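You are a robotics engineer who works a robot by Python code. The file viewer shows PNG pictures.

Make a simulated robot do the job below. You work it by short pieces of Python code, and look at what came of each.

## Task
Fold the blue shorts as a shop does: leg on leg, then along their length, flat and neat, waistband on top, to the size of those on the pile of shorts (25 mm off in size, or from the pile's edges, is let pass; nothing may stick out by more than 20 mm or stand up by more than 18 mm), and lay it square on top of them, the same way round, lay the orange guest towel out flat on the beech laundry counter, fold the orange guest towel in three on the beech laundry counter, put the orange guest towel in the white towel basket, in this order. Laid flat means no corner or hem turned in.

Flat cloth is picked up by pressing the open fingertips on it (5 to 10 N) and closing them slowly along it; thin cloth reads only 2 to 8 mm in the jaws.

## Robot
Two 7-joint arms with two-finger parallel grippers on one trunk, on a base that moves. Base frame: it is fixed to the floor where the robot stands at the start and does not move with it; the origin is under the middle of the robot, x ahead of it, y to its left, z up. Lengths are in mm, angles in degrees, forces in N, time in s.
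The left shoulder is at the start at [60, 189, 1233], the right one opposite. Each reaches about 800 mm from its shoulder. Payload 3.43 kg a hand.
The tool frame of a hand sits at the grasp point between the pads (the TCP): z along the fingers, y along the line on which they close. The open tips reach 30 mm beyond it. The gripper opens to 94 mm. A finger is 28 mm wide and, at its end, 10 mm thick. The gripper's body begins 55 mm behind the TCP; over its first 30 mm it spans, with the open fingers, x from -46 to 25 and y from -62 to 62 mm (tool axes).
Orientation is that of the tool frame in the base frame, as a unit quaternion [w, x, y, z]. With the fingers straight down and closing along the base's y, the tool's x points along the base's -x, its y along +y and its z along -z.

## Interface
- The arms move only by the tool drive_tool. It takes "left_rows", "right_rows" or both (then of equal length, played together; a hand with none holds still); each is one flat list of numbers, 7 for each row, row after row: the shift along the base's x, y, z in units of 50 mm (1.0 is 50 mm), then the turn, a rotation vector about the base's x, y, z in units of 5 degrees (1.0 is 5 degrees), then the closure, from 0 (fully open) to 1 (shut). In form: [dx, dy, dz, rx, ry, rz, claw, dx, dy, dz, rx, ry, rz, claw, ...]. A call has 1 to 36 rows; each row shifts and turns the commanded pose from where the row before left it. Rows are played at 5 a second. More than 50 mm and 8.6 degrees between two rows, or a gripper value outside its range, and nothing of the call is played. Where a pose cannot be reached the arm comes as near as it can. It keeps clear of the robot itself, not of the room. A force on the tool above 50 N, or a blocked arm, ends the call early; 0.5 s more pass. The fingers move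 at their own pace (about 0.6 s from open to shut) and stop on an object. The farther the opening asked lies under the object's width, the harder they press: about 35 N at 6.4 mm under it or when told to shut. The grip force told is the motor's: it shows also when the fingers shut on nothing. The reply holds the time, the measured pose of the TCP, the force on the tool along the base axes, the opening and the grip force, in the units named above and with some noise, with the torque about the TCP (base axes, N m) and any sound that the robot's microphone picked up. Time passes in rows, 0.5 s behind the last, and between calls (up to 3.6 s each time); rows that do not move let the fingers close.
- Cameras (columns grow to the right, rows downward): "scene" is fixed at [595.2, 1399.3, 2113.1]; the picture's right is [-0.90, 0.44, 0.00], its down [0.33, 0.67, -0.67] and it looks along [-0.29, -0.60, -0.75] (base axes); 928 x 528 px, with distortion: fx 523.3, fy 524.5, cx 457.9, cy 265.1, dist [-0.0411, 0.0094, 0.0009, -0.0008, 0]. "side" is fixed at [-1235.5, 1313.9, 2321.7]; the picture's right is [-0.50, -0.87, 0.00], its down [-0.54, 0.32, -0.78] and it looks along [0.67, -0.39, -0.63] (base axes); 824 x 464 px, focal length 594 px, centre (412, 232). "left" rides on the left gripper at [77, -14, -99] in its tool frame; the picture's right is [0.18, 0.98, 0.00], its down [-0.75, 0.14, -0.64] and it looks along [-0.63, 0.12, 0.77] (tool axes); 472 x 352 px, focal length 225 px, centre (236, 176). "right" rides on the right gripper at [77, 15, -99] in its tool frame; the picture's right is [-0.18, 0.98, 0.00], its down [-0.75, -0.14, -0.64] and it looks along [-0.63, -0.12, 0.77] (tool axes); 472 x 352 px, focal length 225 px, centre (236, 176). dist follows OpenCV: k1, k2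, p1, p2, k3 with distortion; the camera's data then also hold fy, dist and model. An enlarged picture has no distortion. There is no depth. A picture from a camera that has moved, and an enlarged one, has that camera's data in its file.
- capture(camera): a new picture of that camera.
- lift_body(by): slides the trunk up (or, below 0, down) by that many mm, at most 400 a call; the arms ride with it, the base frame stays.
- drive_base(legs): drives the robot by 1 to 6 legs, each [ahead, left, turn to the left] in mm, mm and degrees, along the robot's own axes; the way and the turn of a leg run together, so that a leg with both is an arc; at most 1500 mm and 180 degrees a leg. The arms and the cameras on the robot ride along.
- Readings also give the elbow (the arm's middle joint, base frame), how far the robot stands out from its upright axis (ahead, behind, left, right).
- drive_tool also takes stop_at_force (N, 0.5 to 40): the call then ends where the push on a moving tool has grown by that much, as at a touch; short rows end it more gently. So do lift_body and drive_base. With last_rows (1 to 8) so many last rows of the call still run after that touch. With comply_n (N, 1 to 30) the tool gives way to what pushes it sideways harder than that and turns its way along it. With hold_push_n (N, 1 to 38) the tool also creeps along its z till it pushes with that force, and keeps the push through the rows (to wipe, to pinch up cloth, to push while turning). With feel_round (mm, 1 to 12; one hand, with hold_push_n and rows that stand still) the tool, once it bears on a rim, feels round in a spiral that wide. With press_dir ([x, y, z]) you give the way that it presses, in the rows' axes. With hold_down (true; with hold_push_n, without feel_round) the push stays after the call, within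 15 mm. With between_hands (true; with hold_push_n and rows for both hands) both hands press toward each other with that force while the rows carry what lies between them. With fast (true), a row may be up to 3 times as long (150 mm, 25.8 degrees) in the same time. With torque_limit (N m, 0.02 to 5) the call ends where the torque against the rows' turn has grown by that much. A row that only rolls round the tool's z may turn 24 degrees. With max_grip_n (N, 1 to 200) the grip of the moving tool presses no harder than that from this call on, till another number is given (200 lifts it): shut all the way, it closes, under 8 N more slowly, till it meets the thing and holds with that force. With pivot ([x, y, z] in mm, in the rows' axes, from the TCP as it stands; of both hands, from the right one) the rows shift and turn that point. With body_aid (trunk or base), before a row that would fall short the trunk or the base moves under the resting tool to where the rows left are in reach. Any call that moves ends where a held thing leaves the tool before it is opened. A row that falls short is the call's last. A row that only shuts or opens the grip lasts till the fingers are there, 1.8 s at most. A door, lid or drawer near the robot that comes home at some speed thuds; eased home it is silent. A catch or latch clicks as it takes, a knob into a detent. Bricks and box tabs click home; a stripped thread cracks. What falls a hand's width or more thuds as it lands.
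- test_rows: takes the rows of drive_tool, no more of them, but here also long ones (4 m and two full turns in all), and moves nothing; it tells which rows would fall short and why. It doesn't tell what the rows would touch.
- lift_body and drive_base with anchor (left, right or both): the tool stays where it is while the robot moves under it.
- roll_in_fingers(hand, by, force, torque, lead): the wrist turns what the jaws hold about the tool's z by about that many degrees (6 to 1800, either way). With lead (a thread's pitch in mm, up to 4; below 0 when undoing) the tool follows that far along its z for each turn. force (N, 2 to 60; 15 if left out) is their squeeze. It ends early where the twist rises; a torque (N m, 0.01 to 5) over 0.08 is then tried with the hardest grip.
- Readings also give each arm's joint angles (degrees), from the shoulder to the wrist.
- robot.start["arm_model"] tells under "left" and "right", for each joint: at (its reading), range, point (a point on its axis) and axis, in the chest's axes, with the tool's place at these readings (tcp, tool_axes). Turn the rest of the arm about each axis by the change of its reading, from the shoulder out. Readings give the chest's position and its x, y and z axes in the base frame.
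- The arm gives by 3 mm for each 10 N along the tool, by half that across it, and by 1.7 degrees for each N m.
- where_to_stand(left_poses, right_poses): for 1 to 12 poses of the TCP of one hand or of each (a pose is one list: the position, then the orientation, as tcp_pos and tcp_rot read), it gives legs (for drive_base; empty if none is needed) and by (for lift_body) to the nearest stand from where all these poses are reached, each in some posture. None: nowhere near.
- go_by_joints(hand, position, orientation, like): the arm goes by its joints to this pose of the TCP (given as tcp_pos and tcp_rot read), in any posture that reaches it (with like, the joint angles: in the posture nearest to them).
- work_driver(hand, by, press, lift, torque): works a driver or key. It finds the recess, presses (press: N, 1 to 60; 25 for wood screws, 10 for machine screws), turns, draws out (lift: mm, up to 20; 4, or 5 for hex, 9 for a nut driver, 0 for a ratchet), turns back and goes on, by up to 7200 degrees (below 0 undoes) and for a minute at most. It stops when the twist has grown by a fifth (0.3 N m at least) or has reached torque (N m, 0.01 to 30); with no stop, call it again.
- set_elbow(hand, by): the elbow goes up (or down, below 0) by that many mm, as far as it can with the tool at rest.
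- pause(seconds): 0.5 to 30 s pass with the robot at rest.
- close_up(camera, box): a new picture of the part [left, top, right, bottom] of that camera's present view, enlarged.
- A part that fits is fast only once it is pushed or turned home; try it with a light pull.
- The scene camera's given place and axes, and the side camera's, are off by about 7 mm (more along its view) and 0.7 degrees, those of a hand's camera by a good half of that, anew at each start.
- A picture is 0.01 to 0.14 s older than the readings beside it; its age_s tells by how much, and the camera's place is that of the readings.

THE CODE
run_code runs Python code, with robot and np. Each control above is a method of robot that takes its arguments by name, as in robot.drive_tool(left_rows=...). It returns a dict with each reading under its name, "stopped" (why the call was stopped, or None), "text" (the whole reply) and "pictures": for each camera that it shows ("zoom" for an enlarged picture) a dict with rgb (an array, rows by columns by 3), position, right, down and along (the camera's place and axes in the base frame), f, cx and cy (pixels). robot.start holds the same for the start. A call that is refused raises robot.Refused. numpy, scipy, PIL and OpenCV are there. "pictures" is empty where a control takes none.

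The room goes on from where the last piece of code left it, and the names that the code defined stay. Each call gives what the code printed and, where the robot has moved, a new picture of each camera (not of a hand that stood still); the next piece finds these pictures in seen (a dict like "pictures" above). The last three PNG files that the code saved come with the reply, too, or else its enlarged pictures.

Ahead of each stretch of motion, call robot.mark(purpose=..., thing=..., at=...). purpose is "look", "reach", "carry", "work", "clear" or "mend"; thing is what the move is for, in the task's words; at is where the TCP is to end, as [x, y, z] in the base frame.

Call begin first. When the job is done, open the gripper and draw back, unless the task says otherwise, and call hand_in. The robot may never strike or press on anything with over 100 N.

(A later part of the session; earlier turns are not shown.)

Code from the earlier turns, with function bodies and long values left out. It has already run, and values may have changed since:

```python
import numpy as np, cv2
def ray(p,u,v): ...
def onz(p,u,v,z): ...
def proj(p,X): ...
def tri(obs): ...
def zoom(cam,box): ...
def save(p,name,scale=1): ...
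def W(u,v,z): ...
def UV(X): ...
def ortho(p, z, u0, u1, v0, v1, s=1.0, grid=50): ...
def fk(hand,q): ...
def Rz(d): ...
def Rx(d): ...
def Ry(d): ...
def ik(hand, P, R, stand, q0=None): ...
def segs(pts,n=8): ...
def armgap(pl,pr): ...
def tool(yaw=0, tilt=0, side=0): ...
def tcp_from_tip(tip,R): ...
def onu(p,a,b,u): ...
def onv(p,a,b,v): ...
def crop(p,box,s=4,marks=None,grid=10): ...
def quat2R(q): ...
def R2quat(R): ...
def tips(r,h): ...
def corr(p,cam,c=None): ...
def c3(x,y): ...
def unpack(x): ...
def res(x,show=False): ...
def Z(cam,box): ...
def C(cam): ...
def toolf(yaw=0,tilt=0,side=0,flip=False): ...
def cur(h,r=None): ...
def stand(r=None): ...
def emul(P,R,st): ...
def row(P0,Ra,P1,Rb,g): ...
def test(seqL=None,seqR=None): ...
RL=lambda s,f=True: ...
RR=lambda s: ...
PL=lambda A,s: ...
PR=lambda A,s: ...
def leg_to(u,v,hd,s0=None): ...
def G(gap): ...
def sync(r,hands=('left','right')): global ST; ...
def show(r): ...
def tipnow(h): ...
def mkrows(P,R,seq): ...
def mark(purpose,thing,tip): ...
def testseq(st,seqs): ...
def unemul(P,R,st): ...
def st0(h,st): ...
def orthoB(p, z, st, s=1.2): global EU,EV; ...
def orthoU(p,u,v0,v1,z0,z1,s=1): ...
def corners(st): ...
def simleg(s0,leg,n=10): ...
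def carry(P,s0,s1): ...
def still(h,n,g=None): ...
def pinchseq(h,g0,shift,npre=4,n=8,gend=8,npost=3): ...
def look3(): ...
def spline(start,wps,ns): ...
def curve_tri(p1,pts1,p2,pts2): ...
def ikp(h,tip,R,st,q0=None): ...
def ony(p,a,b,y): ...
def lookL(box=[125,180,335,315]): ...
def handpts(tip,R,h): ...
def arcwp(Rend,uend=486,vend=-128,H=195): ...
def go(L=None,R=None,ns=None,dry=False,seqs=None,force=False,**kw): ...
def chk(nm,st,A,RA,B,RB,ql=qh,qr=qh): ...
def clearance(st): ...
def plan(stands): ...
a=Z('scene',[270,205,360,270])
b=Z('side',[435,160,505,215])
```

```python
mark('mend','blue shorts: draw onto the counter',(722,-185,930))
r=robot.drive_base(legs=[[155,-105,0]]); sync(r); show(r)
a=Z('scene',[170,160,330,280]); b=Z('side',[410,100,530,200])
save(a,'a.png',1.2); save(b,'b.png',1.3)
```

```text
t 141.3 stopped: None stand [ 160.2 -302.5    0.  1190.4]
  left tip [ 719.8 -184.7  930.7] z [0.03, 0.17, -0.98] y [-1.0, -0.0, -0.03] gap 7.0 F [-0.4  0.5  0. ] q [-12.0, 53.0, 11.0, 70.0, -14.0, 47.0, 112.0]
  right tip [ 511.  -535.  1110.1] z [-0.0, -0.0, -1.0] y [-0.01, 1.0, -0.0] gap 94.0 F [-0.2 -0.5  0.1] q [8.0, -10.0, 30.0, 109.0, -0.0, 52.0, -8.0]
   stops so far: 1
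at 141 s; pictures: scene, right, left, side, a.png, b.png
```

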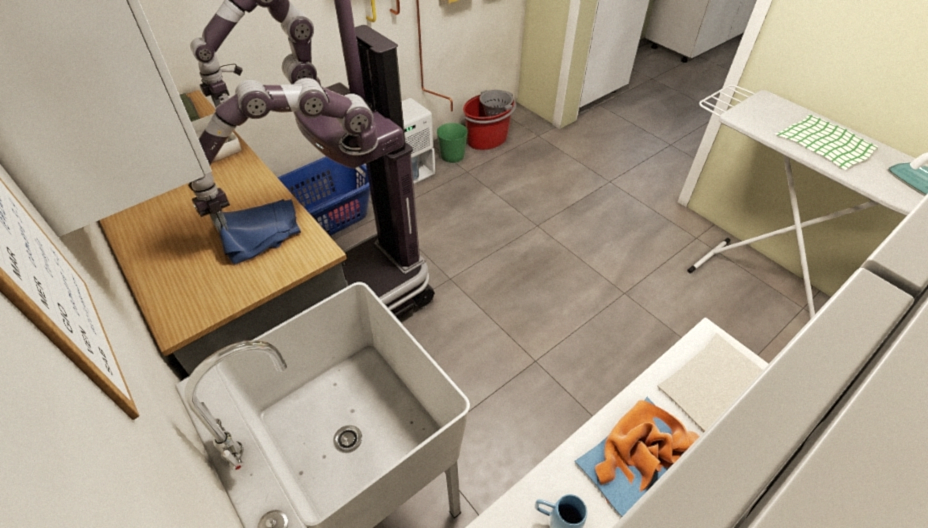

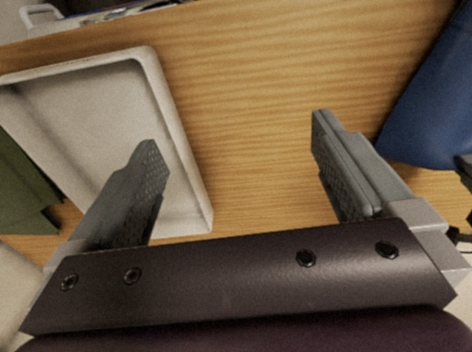

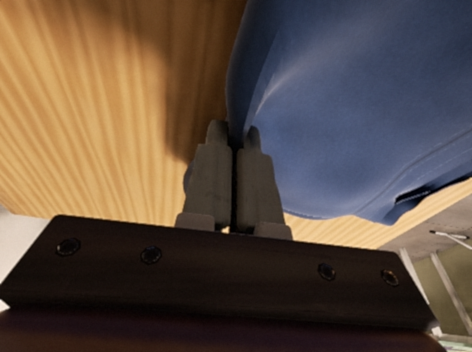

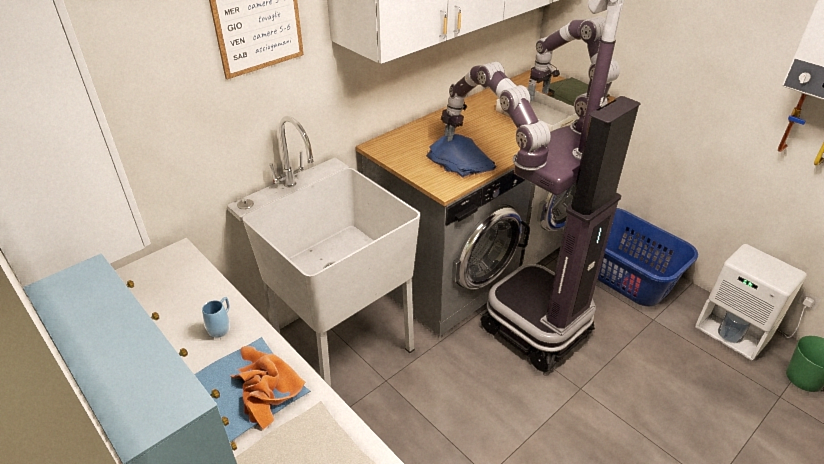

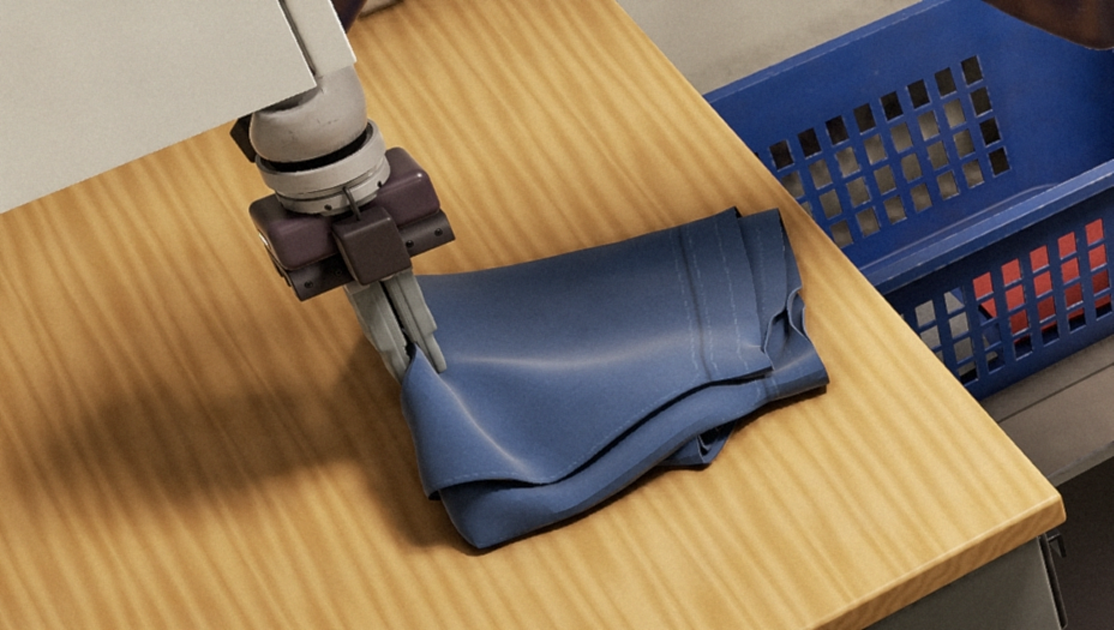

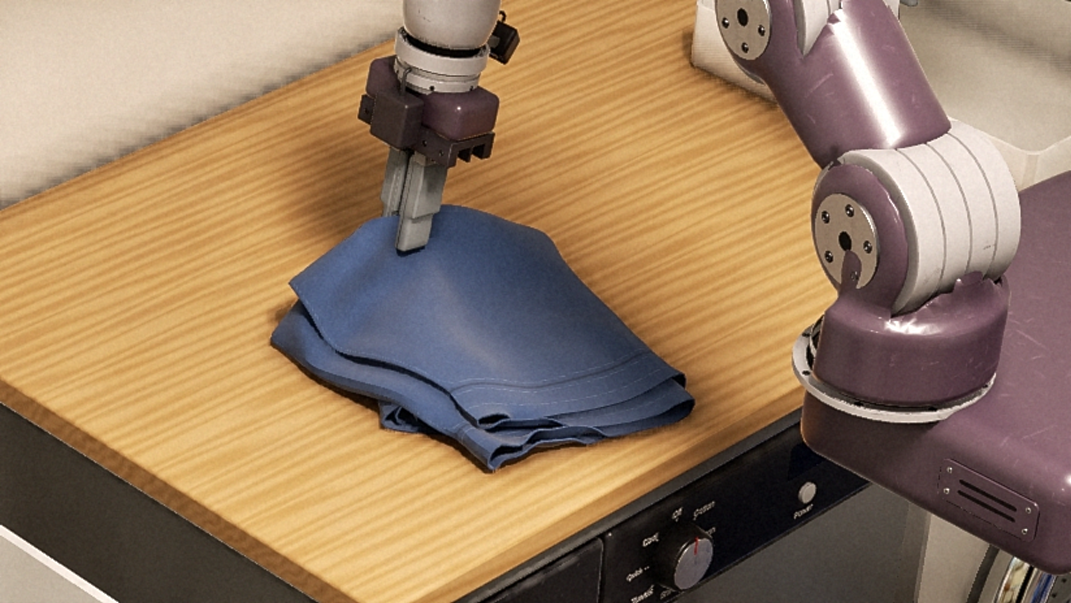

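```python
a=Z('scene',[235,215,305,270]); b=Z('side',[430,145,490,182])
save(a,'a.png',1.4); save(b,'b.png',1.5)
s=Z('scene',[190,175,320,280]); save(ortho(s,885,420,820,-400,20,2.2),'c.png')
```

```text
at 141 s; pictures: a.png, b.png, c.png
```

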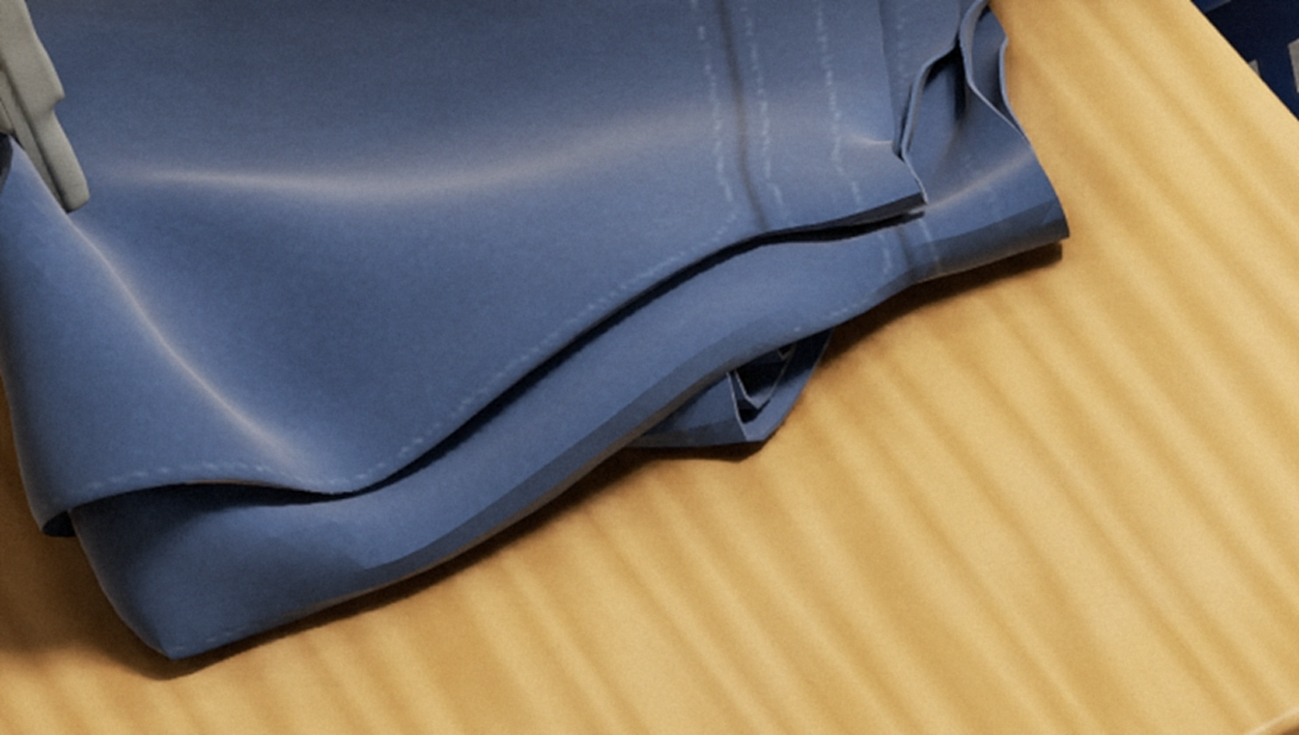

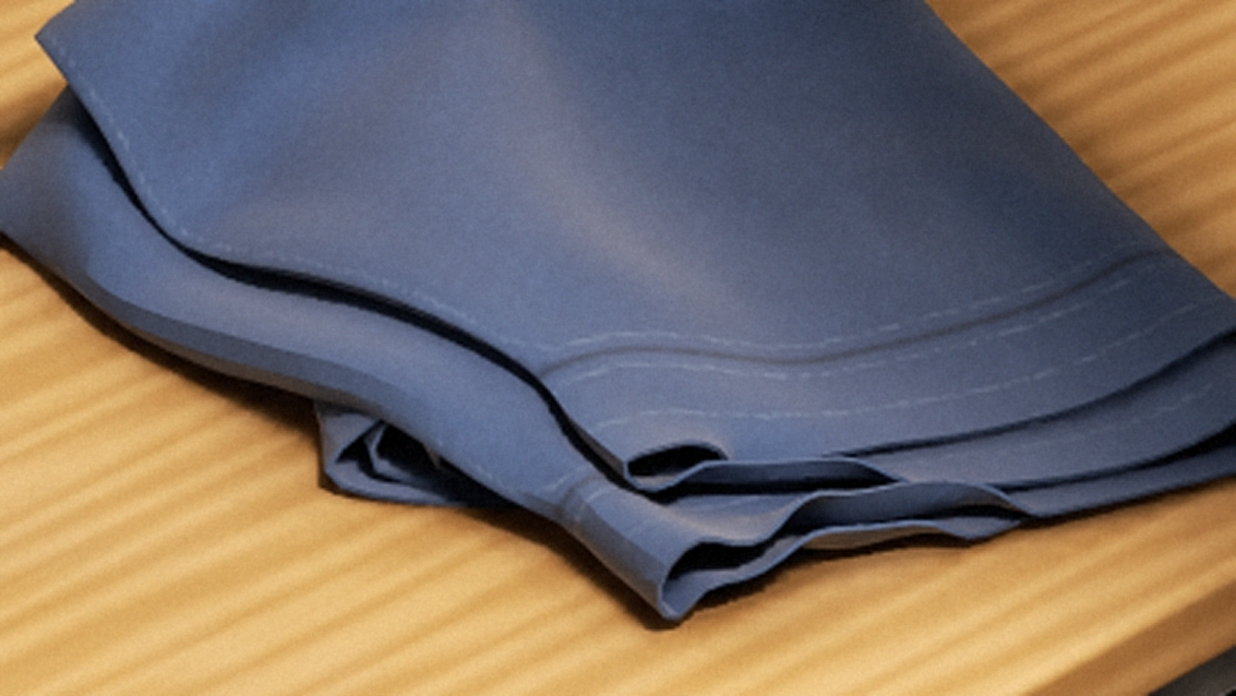

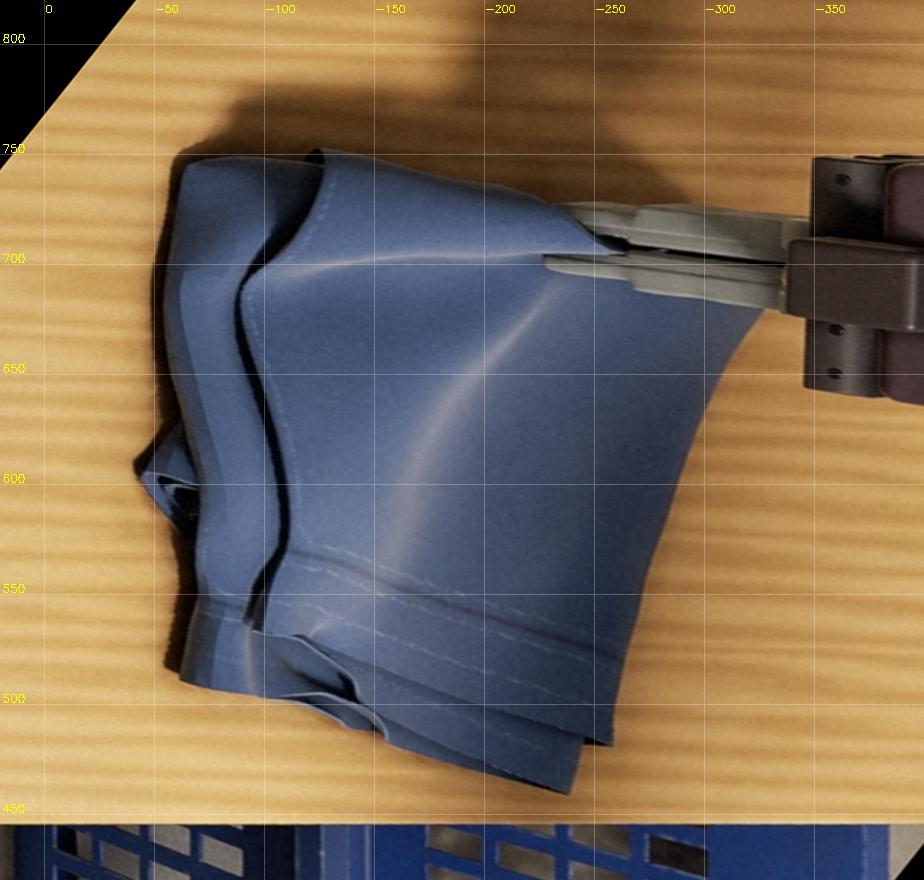

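```python
mark('mend','blue shorts: set the fold down and take it at both ends',(730,-110,965))
Lw=[(np.array([730,-187,890.]),tool(82,10,-2),1),(np.array([730,-187,889.]),tool(82,10,-2),G(20)),(np.array([730,-185,896.]),tool(82,10,-2),G(48)),(np.array([728,-165,945.]),tool(82,10,-2),G(65)),(np.array([725,-110,975.]),tool(82,10,-2),G(75))]
Rw=[(np.array([570,-470,1080.]),tool(30,10,-2),0),(np.array([640,-400,1030.]),tool(60,22,-2),G(85)),(np.array([690,-335,985.]),tool(80,33,-2),G(75))]
go(L=Lw,R=Rw,ns={'left':[4,2,2,3,4],'right':[5,5,5]})
s=Z('scene',[190,175,320,280]); save(ortho(s,885,420,820,-400,20,2.2),'c.png'); b=Z('side',[410,100,530,200]); save(b,'b.png',1.3); save(s,'a.png',1.2)
```

```text
left rows 15 max step 21 mm 2.1 deg
right rows 15 max step 22 mm 6.5 deg
t 145.6 stopped: None stand [ 160.2 -302.5    0.  1193.3]
  left tip [ 725.  -110.6  974.6] z [0.06, 0.17, -0.98] y [-0.99, 0.14, -0.03] gap 75.3 F [-0.5 -0.1  0.2] q [-4.0, 46.0, 11.0, 75.0, -14.0, 46.0, 95.0]
  right tip [ 690.5 -333.4  983.9] z [0.12, 0.53, -0.84] y [-0.98, 0.17, -0.03] gap 74.5 F [-1.1 -2.9  1. ] q [-5.0, 26.0, 44.0, 67.0, 50.0, 43.0, -113.0]
   left joints allow a turn about the tool's z of: [260.0, -70.0] | right joints allow a turn about the tool's z of: [290.0, -60.0] | stops so far: 1
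at 146 s; pictures: scene, right, left, side, c.png, b.png, a.png
```

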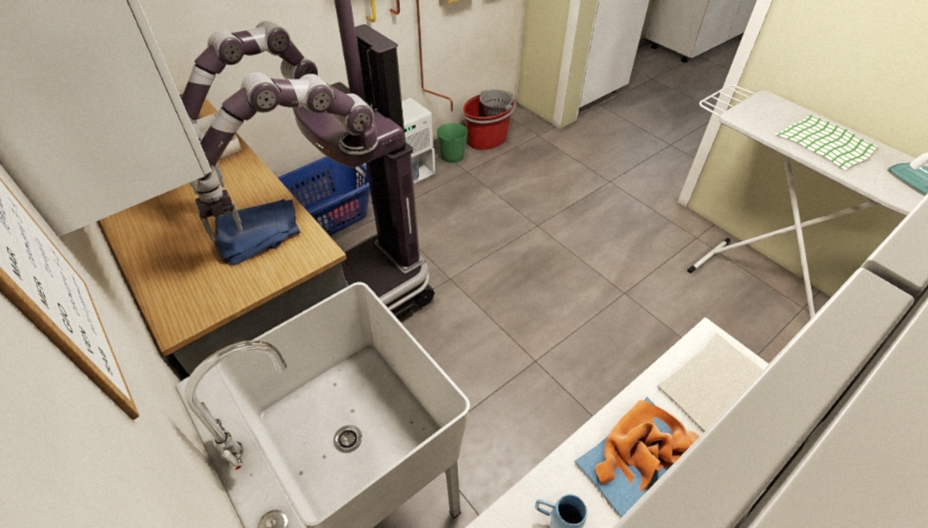

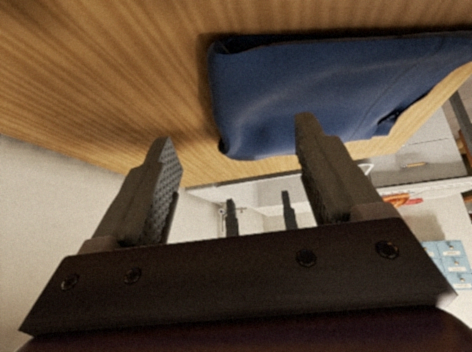

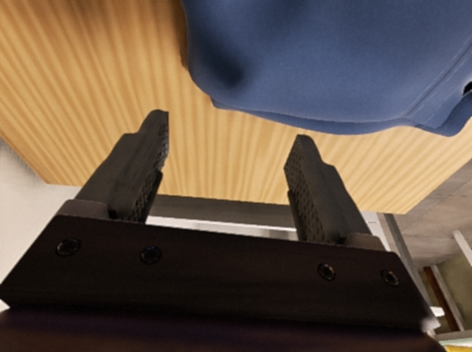

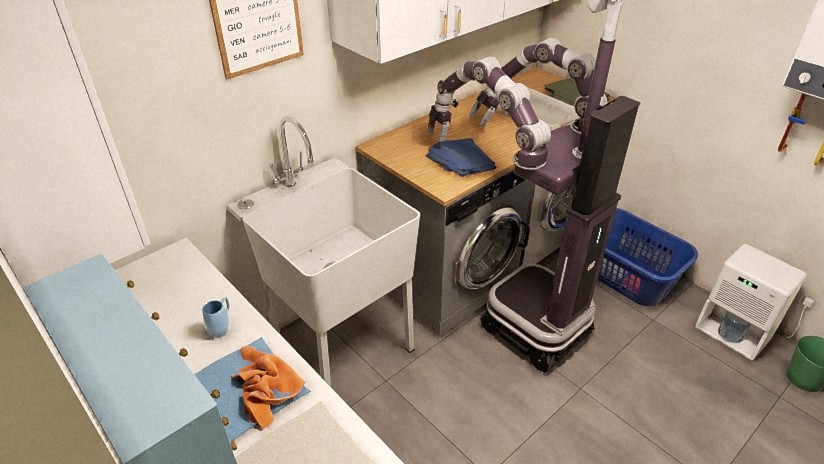

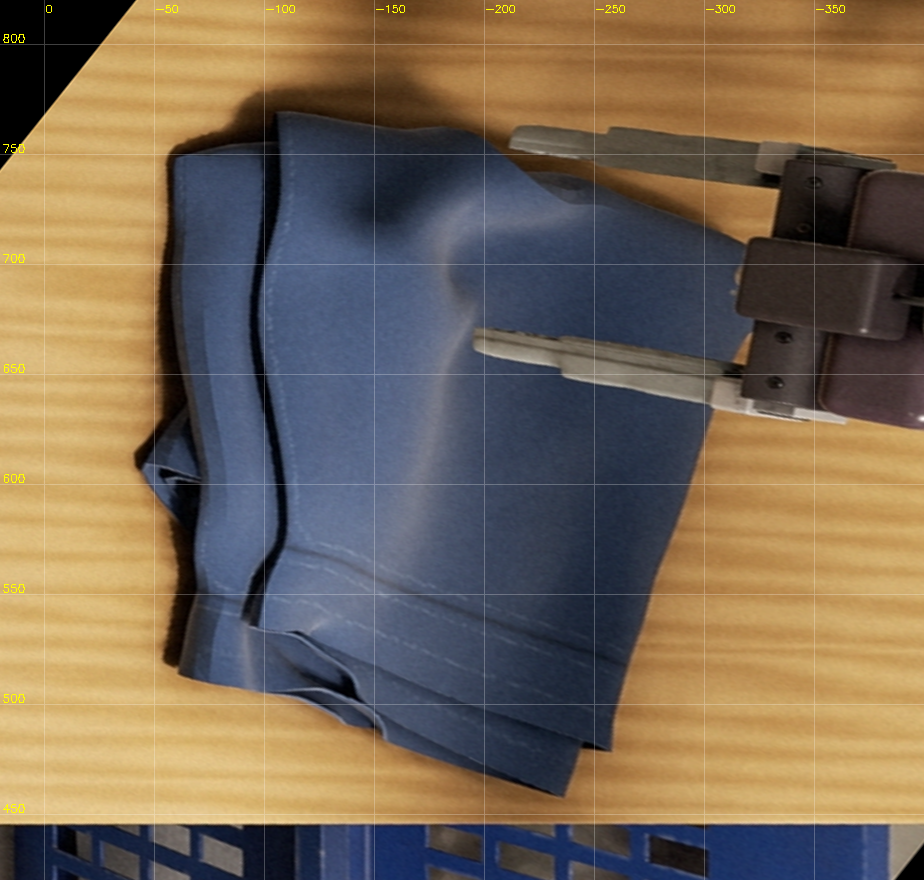

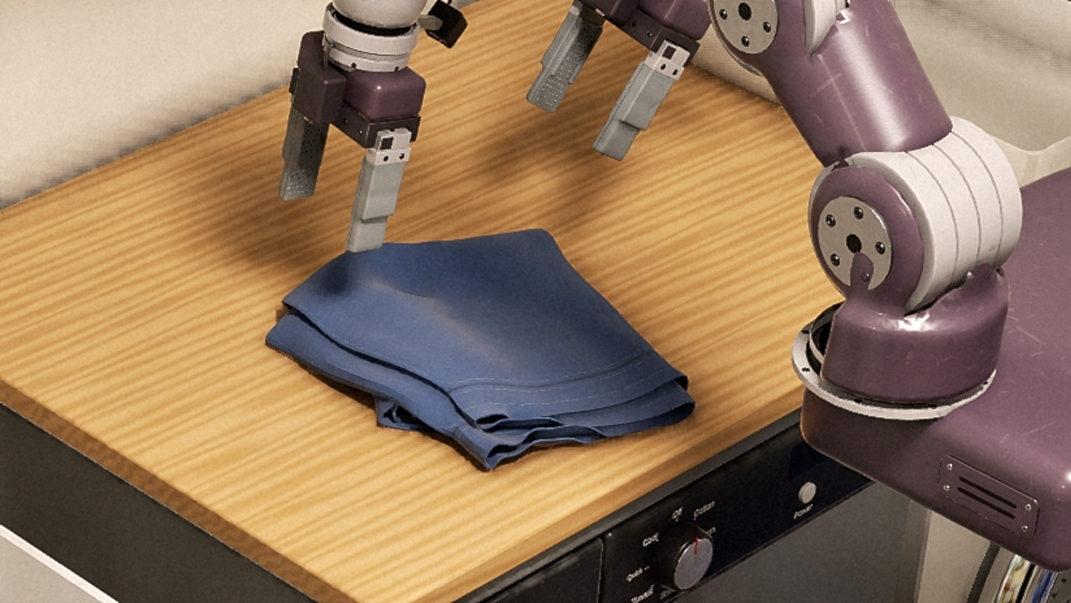

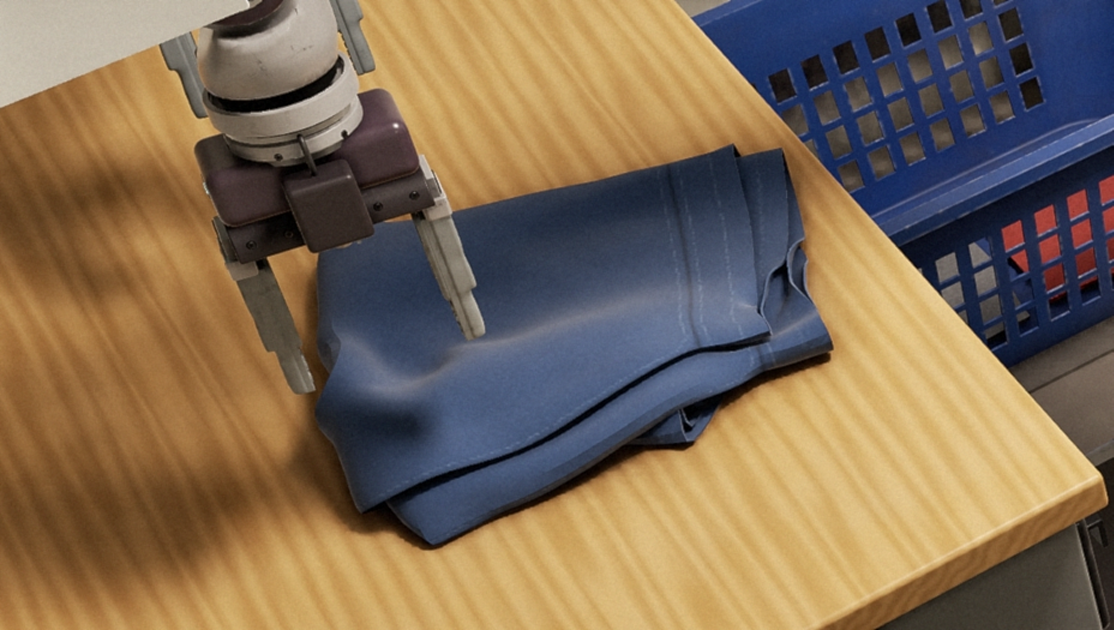

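```python
zr=Z('right',[170,0,410,180]); zl=Z('left',[140,0,380,180]); zs=Z('side',[420,125,500,180]); zc=Z('scene',[200,205,280,275])
save(np.hstack([zr['rgb'],zl['rgb']]),'a.png',1.6); save(zs,'b.png',1.4); save(zc,'c.png',1.2)
print(zr['rgb'].shape,zs['rgb'].shape,zc['rgb'].shape)
```

```text
(352, 472, 3) (464, 824, 3) (525, 928, 3)
at 146 s; pictures: a.png, b.png, c.png
```

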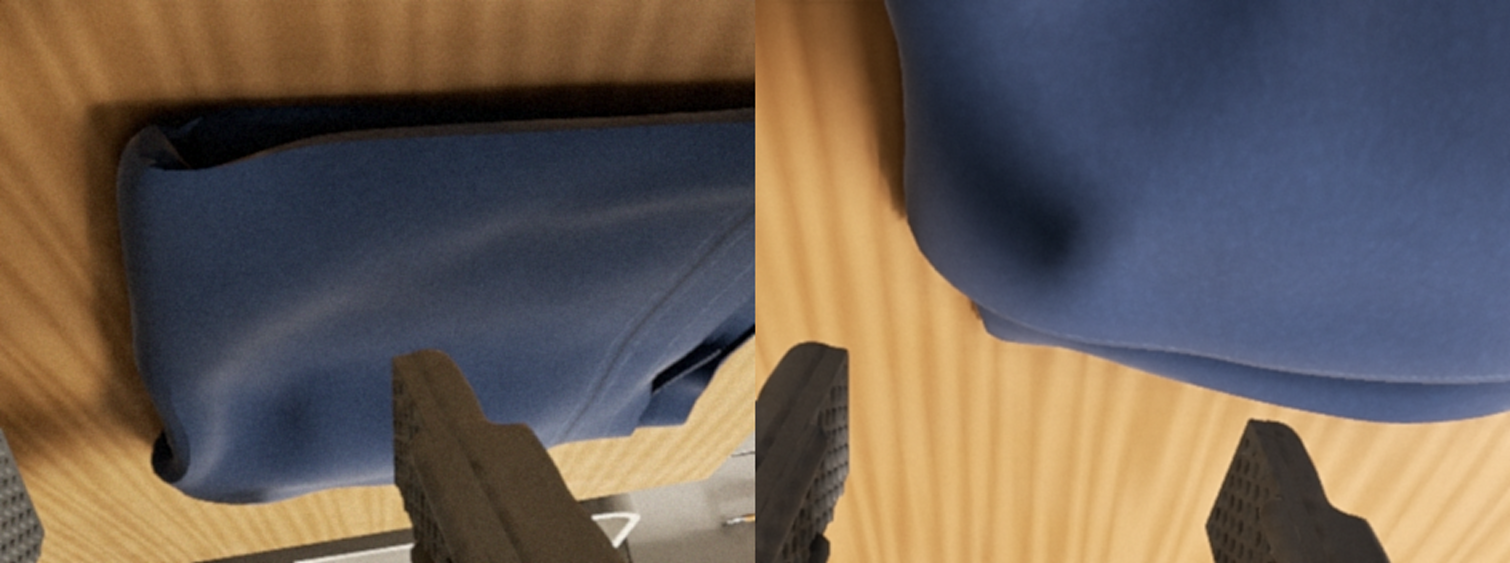

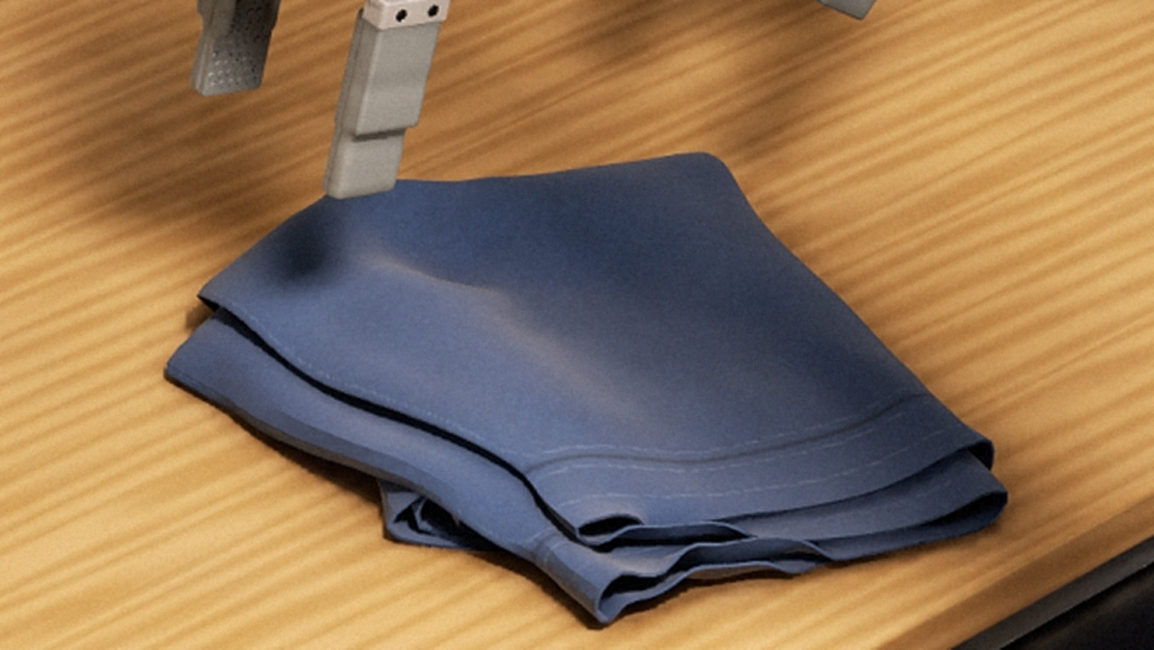

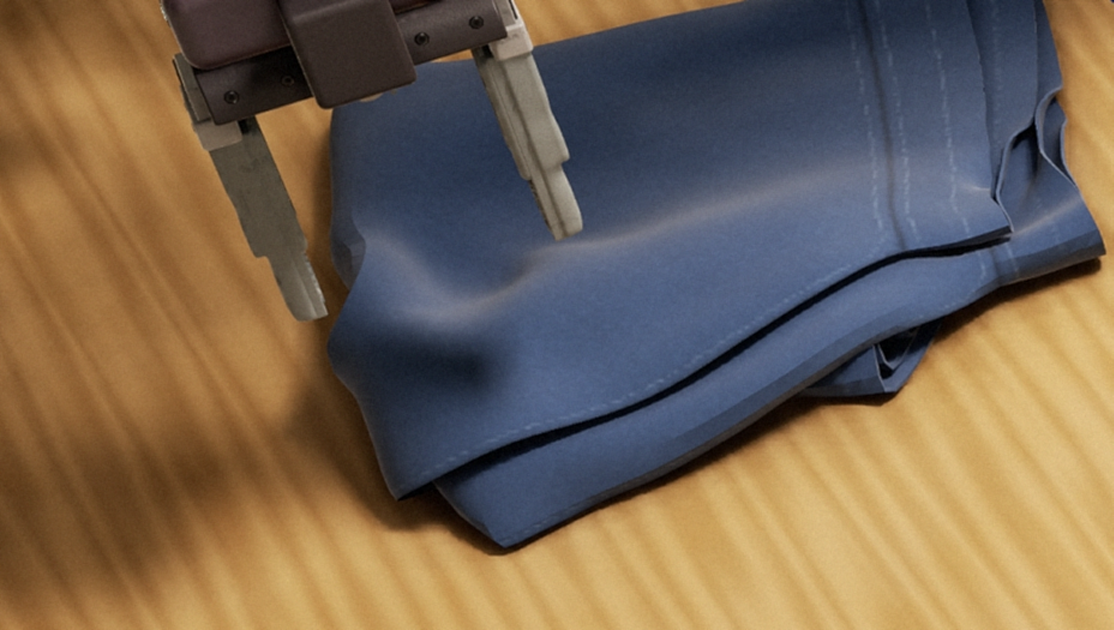

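```python
def T(obs):
    X,e=tri(obs); return UV(X),e
print('crotch top',T([(zr,150/1.6,165/1.6),(zs,712/1.4,155/1.4)]))
print('B outer',T([(zs,198/1.4,296/1.4),(zc,397/1.2,499/1.2)]))
print('T outer',T([(zs,166/1.4,372/1.4),(zc,505/1.2,547/1.2)]))
for px in [(120,160),(125,260),(135,360),(152,125),(300,135),(600,118)]: print(px,[onz(zr,px[0]/1.6,px[1]/1.6,zz) for zz in (885,895)])
```

```text
crotch top (array([ 699.4, -321.5,  895.5]), [1.4, 1.4])
B outer (array([ 769.2, -102.5,  887.7]), [0.1, 0.1])
T outer (array([747.5, -65.4, 878.8]), [0.3, 0.3])
(120, 160) [array([ 760.5, -157. ,  885. ]), array([ 758.8, -166.4,  895. ])]
(125, 260) [array([ 767.9, -117.3,  885. ]), array([ 765.7, -129.1,  895. ])]
(135, 360) [array([776.8, -57.7, 885. ]), array([774.1, -73.1, 895. ])]
(152, 125) [array([ 749.7, -166.5,  885. ]), array([ 748.6, -175.3,  895. ])]
(300, 135) [array([ 710.3, -156.5,  885. ]), array([ 711.6, -165.9,  895. ])]
(600, 118) [array([ 626.8, -147.5,  885. ]), array([ 633.3, -157.5,  895. ])]
at 146 s; pictures: none, as the robot has not moved
```

```python
for sd in (6,4,2):
    Lw=[(np.array([751,-119,925.]),tool(79,10,sd),G(60)),(np.array([751,-119,890.]),tool(79,10,sd),G(58))]
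    Rw=[(np.array([709,-286,930.]),tool(71,35,sd+1),G(56)),(np.array([711,-280,896.]),tool(71,35,sd+1),G(52))]
    ok=go(L=Lw,R=Rw,ns=[5,4],dry=True)
    if ok: break
print(sd,ok)
```

```text
{'left': [14.0, 1.7], 'right': [18.1, 2.5]} left hand would fall short: row 4, 5 (row 4: joint 6 at its end (1 is at the shoulder); short by 7.0 mm and 1.0 degrees; the last pose is in reach with the trunk moved by 50.0 mm; with body_aid the robot looks for a place from which the rows are in reach)
{'left': [13.8, 1.3], 'right': [18.0, 2.3]} every row is in reach
4 True
at 146 s; pictures: scene, side
```

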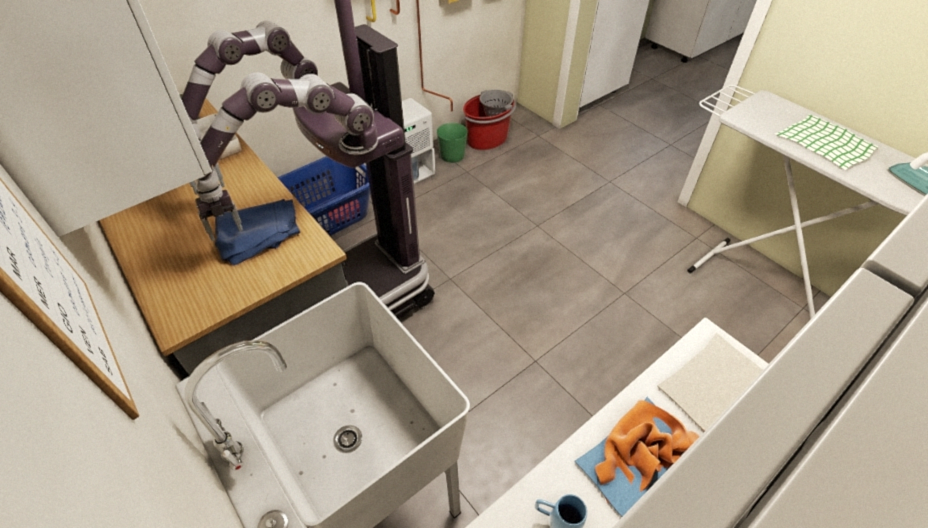

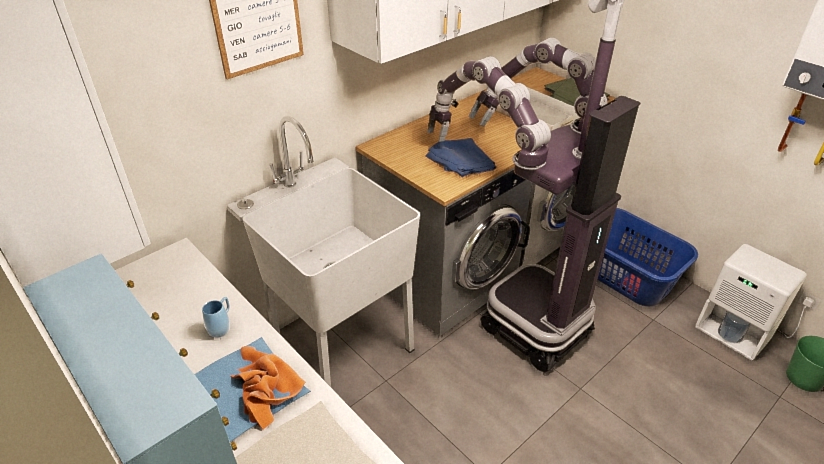

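```python
mark('reach','blue shorts: both ends of the fold',(751,-119,888))
Lw=[(np.array([751,-119,925.]),tool(79,10,3),G(60)),(np.array([751,-119,889.]),tool(79,10,6),G(58))]
Rw=[(np.array([709,-286,930.]),tool(71,35,5),G(56)),(np.array([711,-280,895.]),tool(71,35,7),G(52))]
go(L=Lw,R=Rw,ns=[5,5])
zr=Z('right',[110,40,370,235]); zl=Z('left',[110,40,370,235]); zs=Z('side',[420,120,500,180])
save(np.hstack([zl['rgb'],zr['rgb']]),'a.png',1.5); save(zs,'b.png',1.4)
```

```text
{'left': [13.9, 1.1], 'right': [18.3, 2.3]} left hand would fall short: row 9 (row 9: joint 6 at its end (1 is at the shoulder); short by 6.0 mm and 1.0 degrees; the last pose is in reach with the trunk moved by 50.0 mm; with body_aid the robot looks for a place from which the rows are in reach)
Traceback (most recent call last):
  File "code86", line 5, in <module>
    go(L=Lw,R=Rw,ns=[5,5])
    ~~^^^^^^^^^^^^^^^^^^^^
  File "code55", line 11, in go
    raise RuntimeError('not run')
RuntimeError: not run
at 146 s; pictures: scene, side
```

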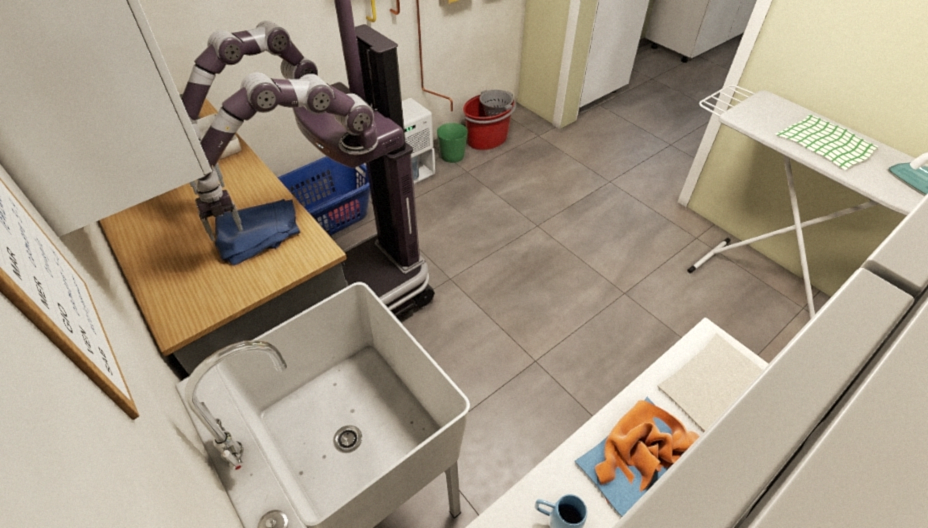

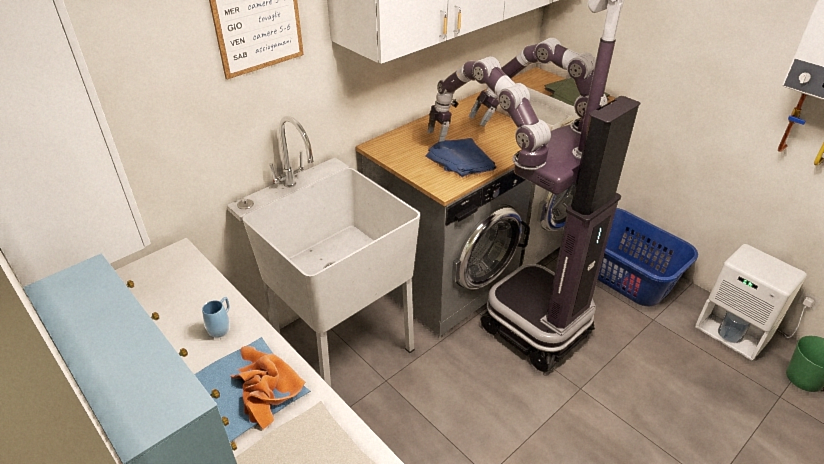

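```python
Lw=[(np.array([751,-119,925.]),tool(79,10,3),G(60)),(np.array([751,-119,889.]),tool(79,10,4),G(58))]
go(L=Lw,R=Rw,ns=[5,5])
zr=Z('right',[110,40,370,235]); zl=Z('left',[110,40,370,235]); zs=Z('side',[420,120,500,180])
save(np.hstack([zl['rgb'],zr['rgb']]),'a.png',1.5); save(zs,'b.png',1.4)
```

```text
left rows 10 max step 14 mm 1.1 deg
right rows 10 max step 18 mm 2.3 deg
t 148.1 stopped: None stand [ 160.2 -302.5    0.  1193.3]
  left tip [ 750.8 -118.8  889. ] z [-0.04, 0.18, -0.98] y [-0.98, 0.19, 0.07] gap 57.3 F [-0.4  0.2  1.6] q [-5.0, 67.0, 7.0, 56.0, -13.0, 54.0, 92.0]
  right tip [ 710.9 -279.6  896. ] z [0.09, 0.57, -0.81] y [-0.94, 0.32, 0.12] gap 53.4 F [-1.2 -3.   1.7] q [-10.0, 46.0, 41.0, 54.0, 57.0, 41.0, -104.0]
   left joints allow a turn about the tool's z of: [260.0, -80.0] | right joints allow a turn about the tool's z of: [280.0, -80.0] | stops so far: 1
at 148 s; pictures: scene, right, left, side, a.png, b.png
```

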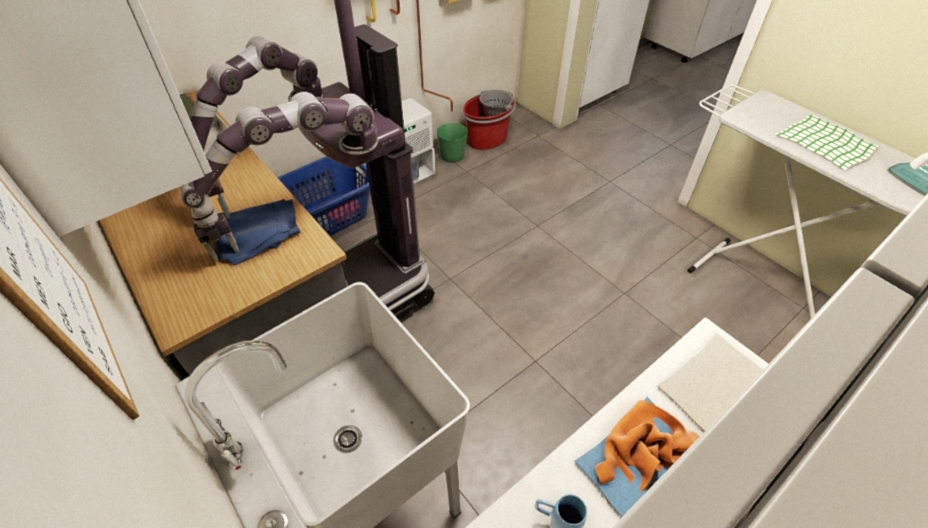

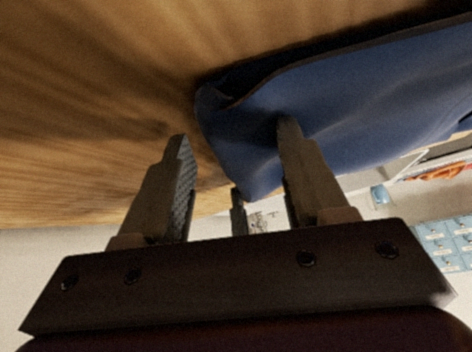

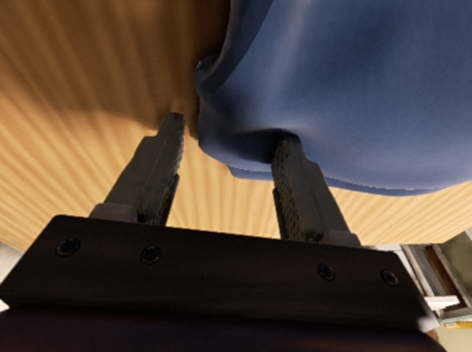

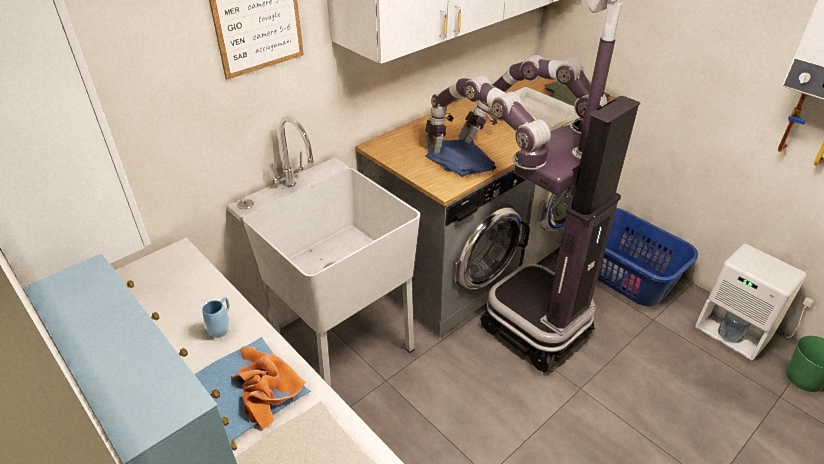

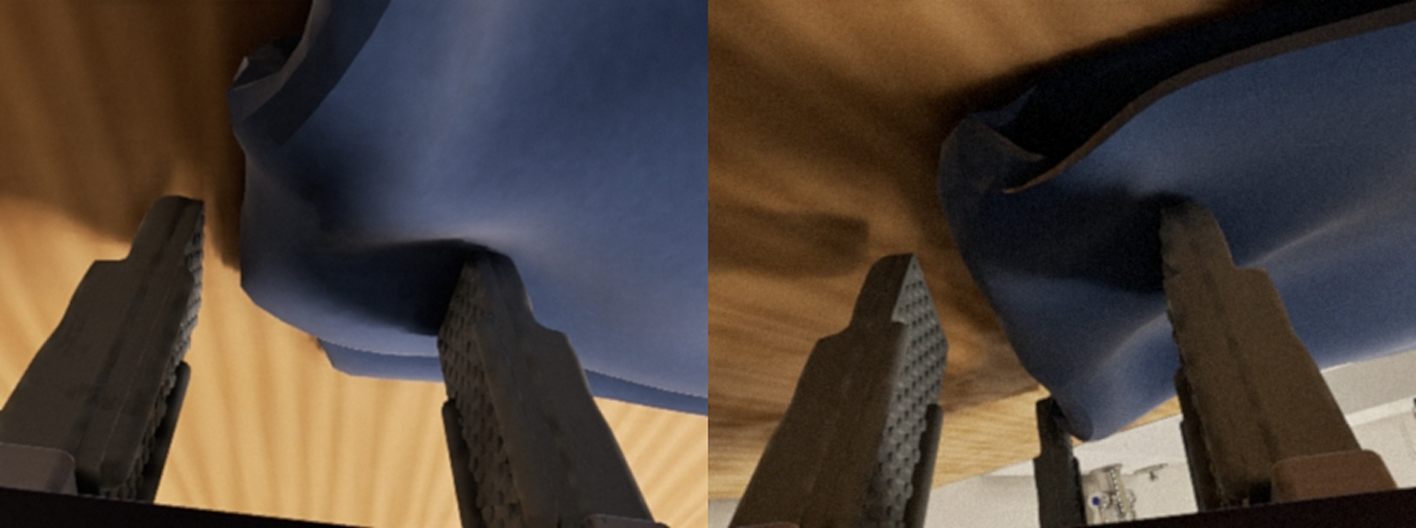

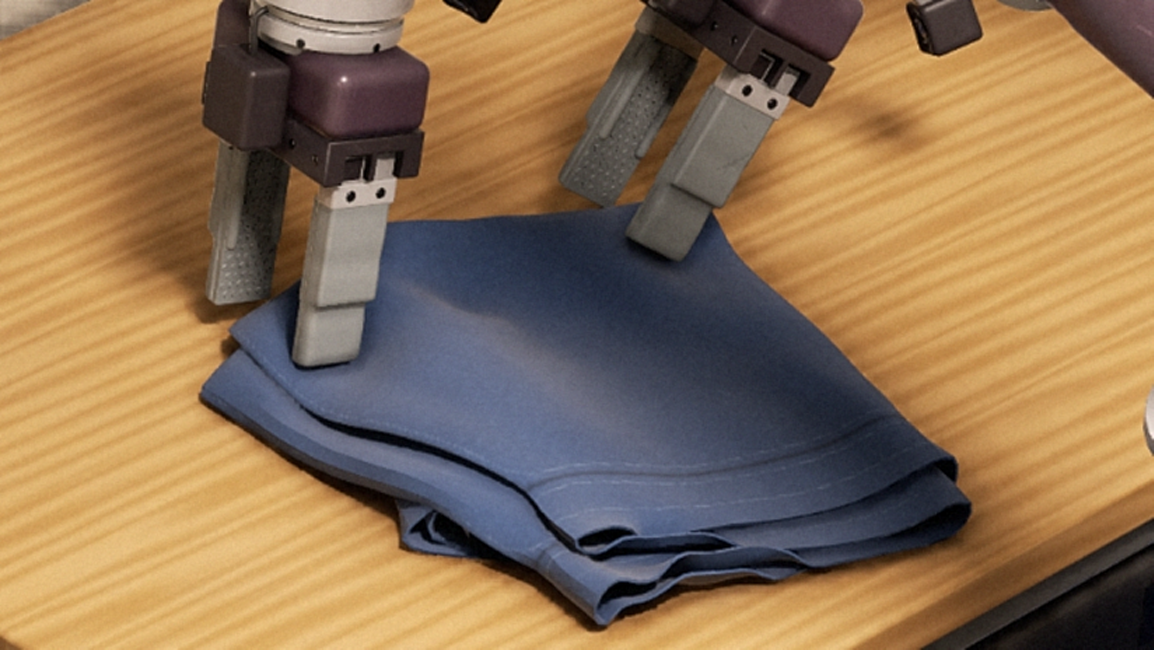

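```python
mark('reach','blue shorts: pinch both ends of the fold',(727,-114,884))
sq={'left':pinchseq('left',58,[-24.5,4.7,0],npre=5,n=8),'right':pinchseq('right',53,[-21,7.2,0],npre=5,n=8)}
go(seqs=sq,hold_push_n=6,press_dir=[0,0,-1])
zr=Z('right',[110,40,370,235]); zl=Z('left',[110,40,370,235]); zs=Z('side',[420,120,500,180])
save(np.hstack([zl['rgb'],zr['rgb']]),'a.png',1.5); save(zs,'b.png',1.4)
```

```text
left rows 16 max step 3 mm 0.0 deg
right rows 16 max step 3 mm 0.0 deg
t 151.8 stopped: None stand [ 160.1 -302.5    0.  1193.2]
  left tip [ 727.4 -114.8  886.1] z [-0.03, 0.18, -0.98] y [-0.98, 0.18, 0.06] gap 7.4 F [ 1.1 -0.7  6.4] q [-4.0, 61.0, 11.0, 64.0, -14.0, 47.0, 93.0]
  right tip [ 689.7 -273.3  893.5] z [0.09, 0.57, -0.81] y [-0.94, 0.32, 0.12] gap 8.6 F [-0.9 -3.   7. ] q [-11.0, 42.0, 45.0, 57.0, 60.0, 39.0, -107.0]
   left joints allow a turn about the tool's z of: [260.0, -80.0] | right joints allow a turn about the tool's z of: [290.0, -80.0] | stops so far: 1
at 152 s; pictures: scene, right, left, side, a.png, b.png
```

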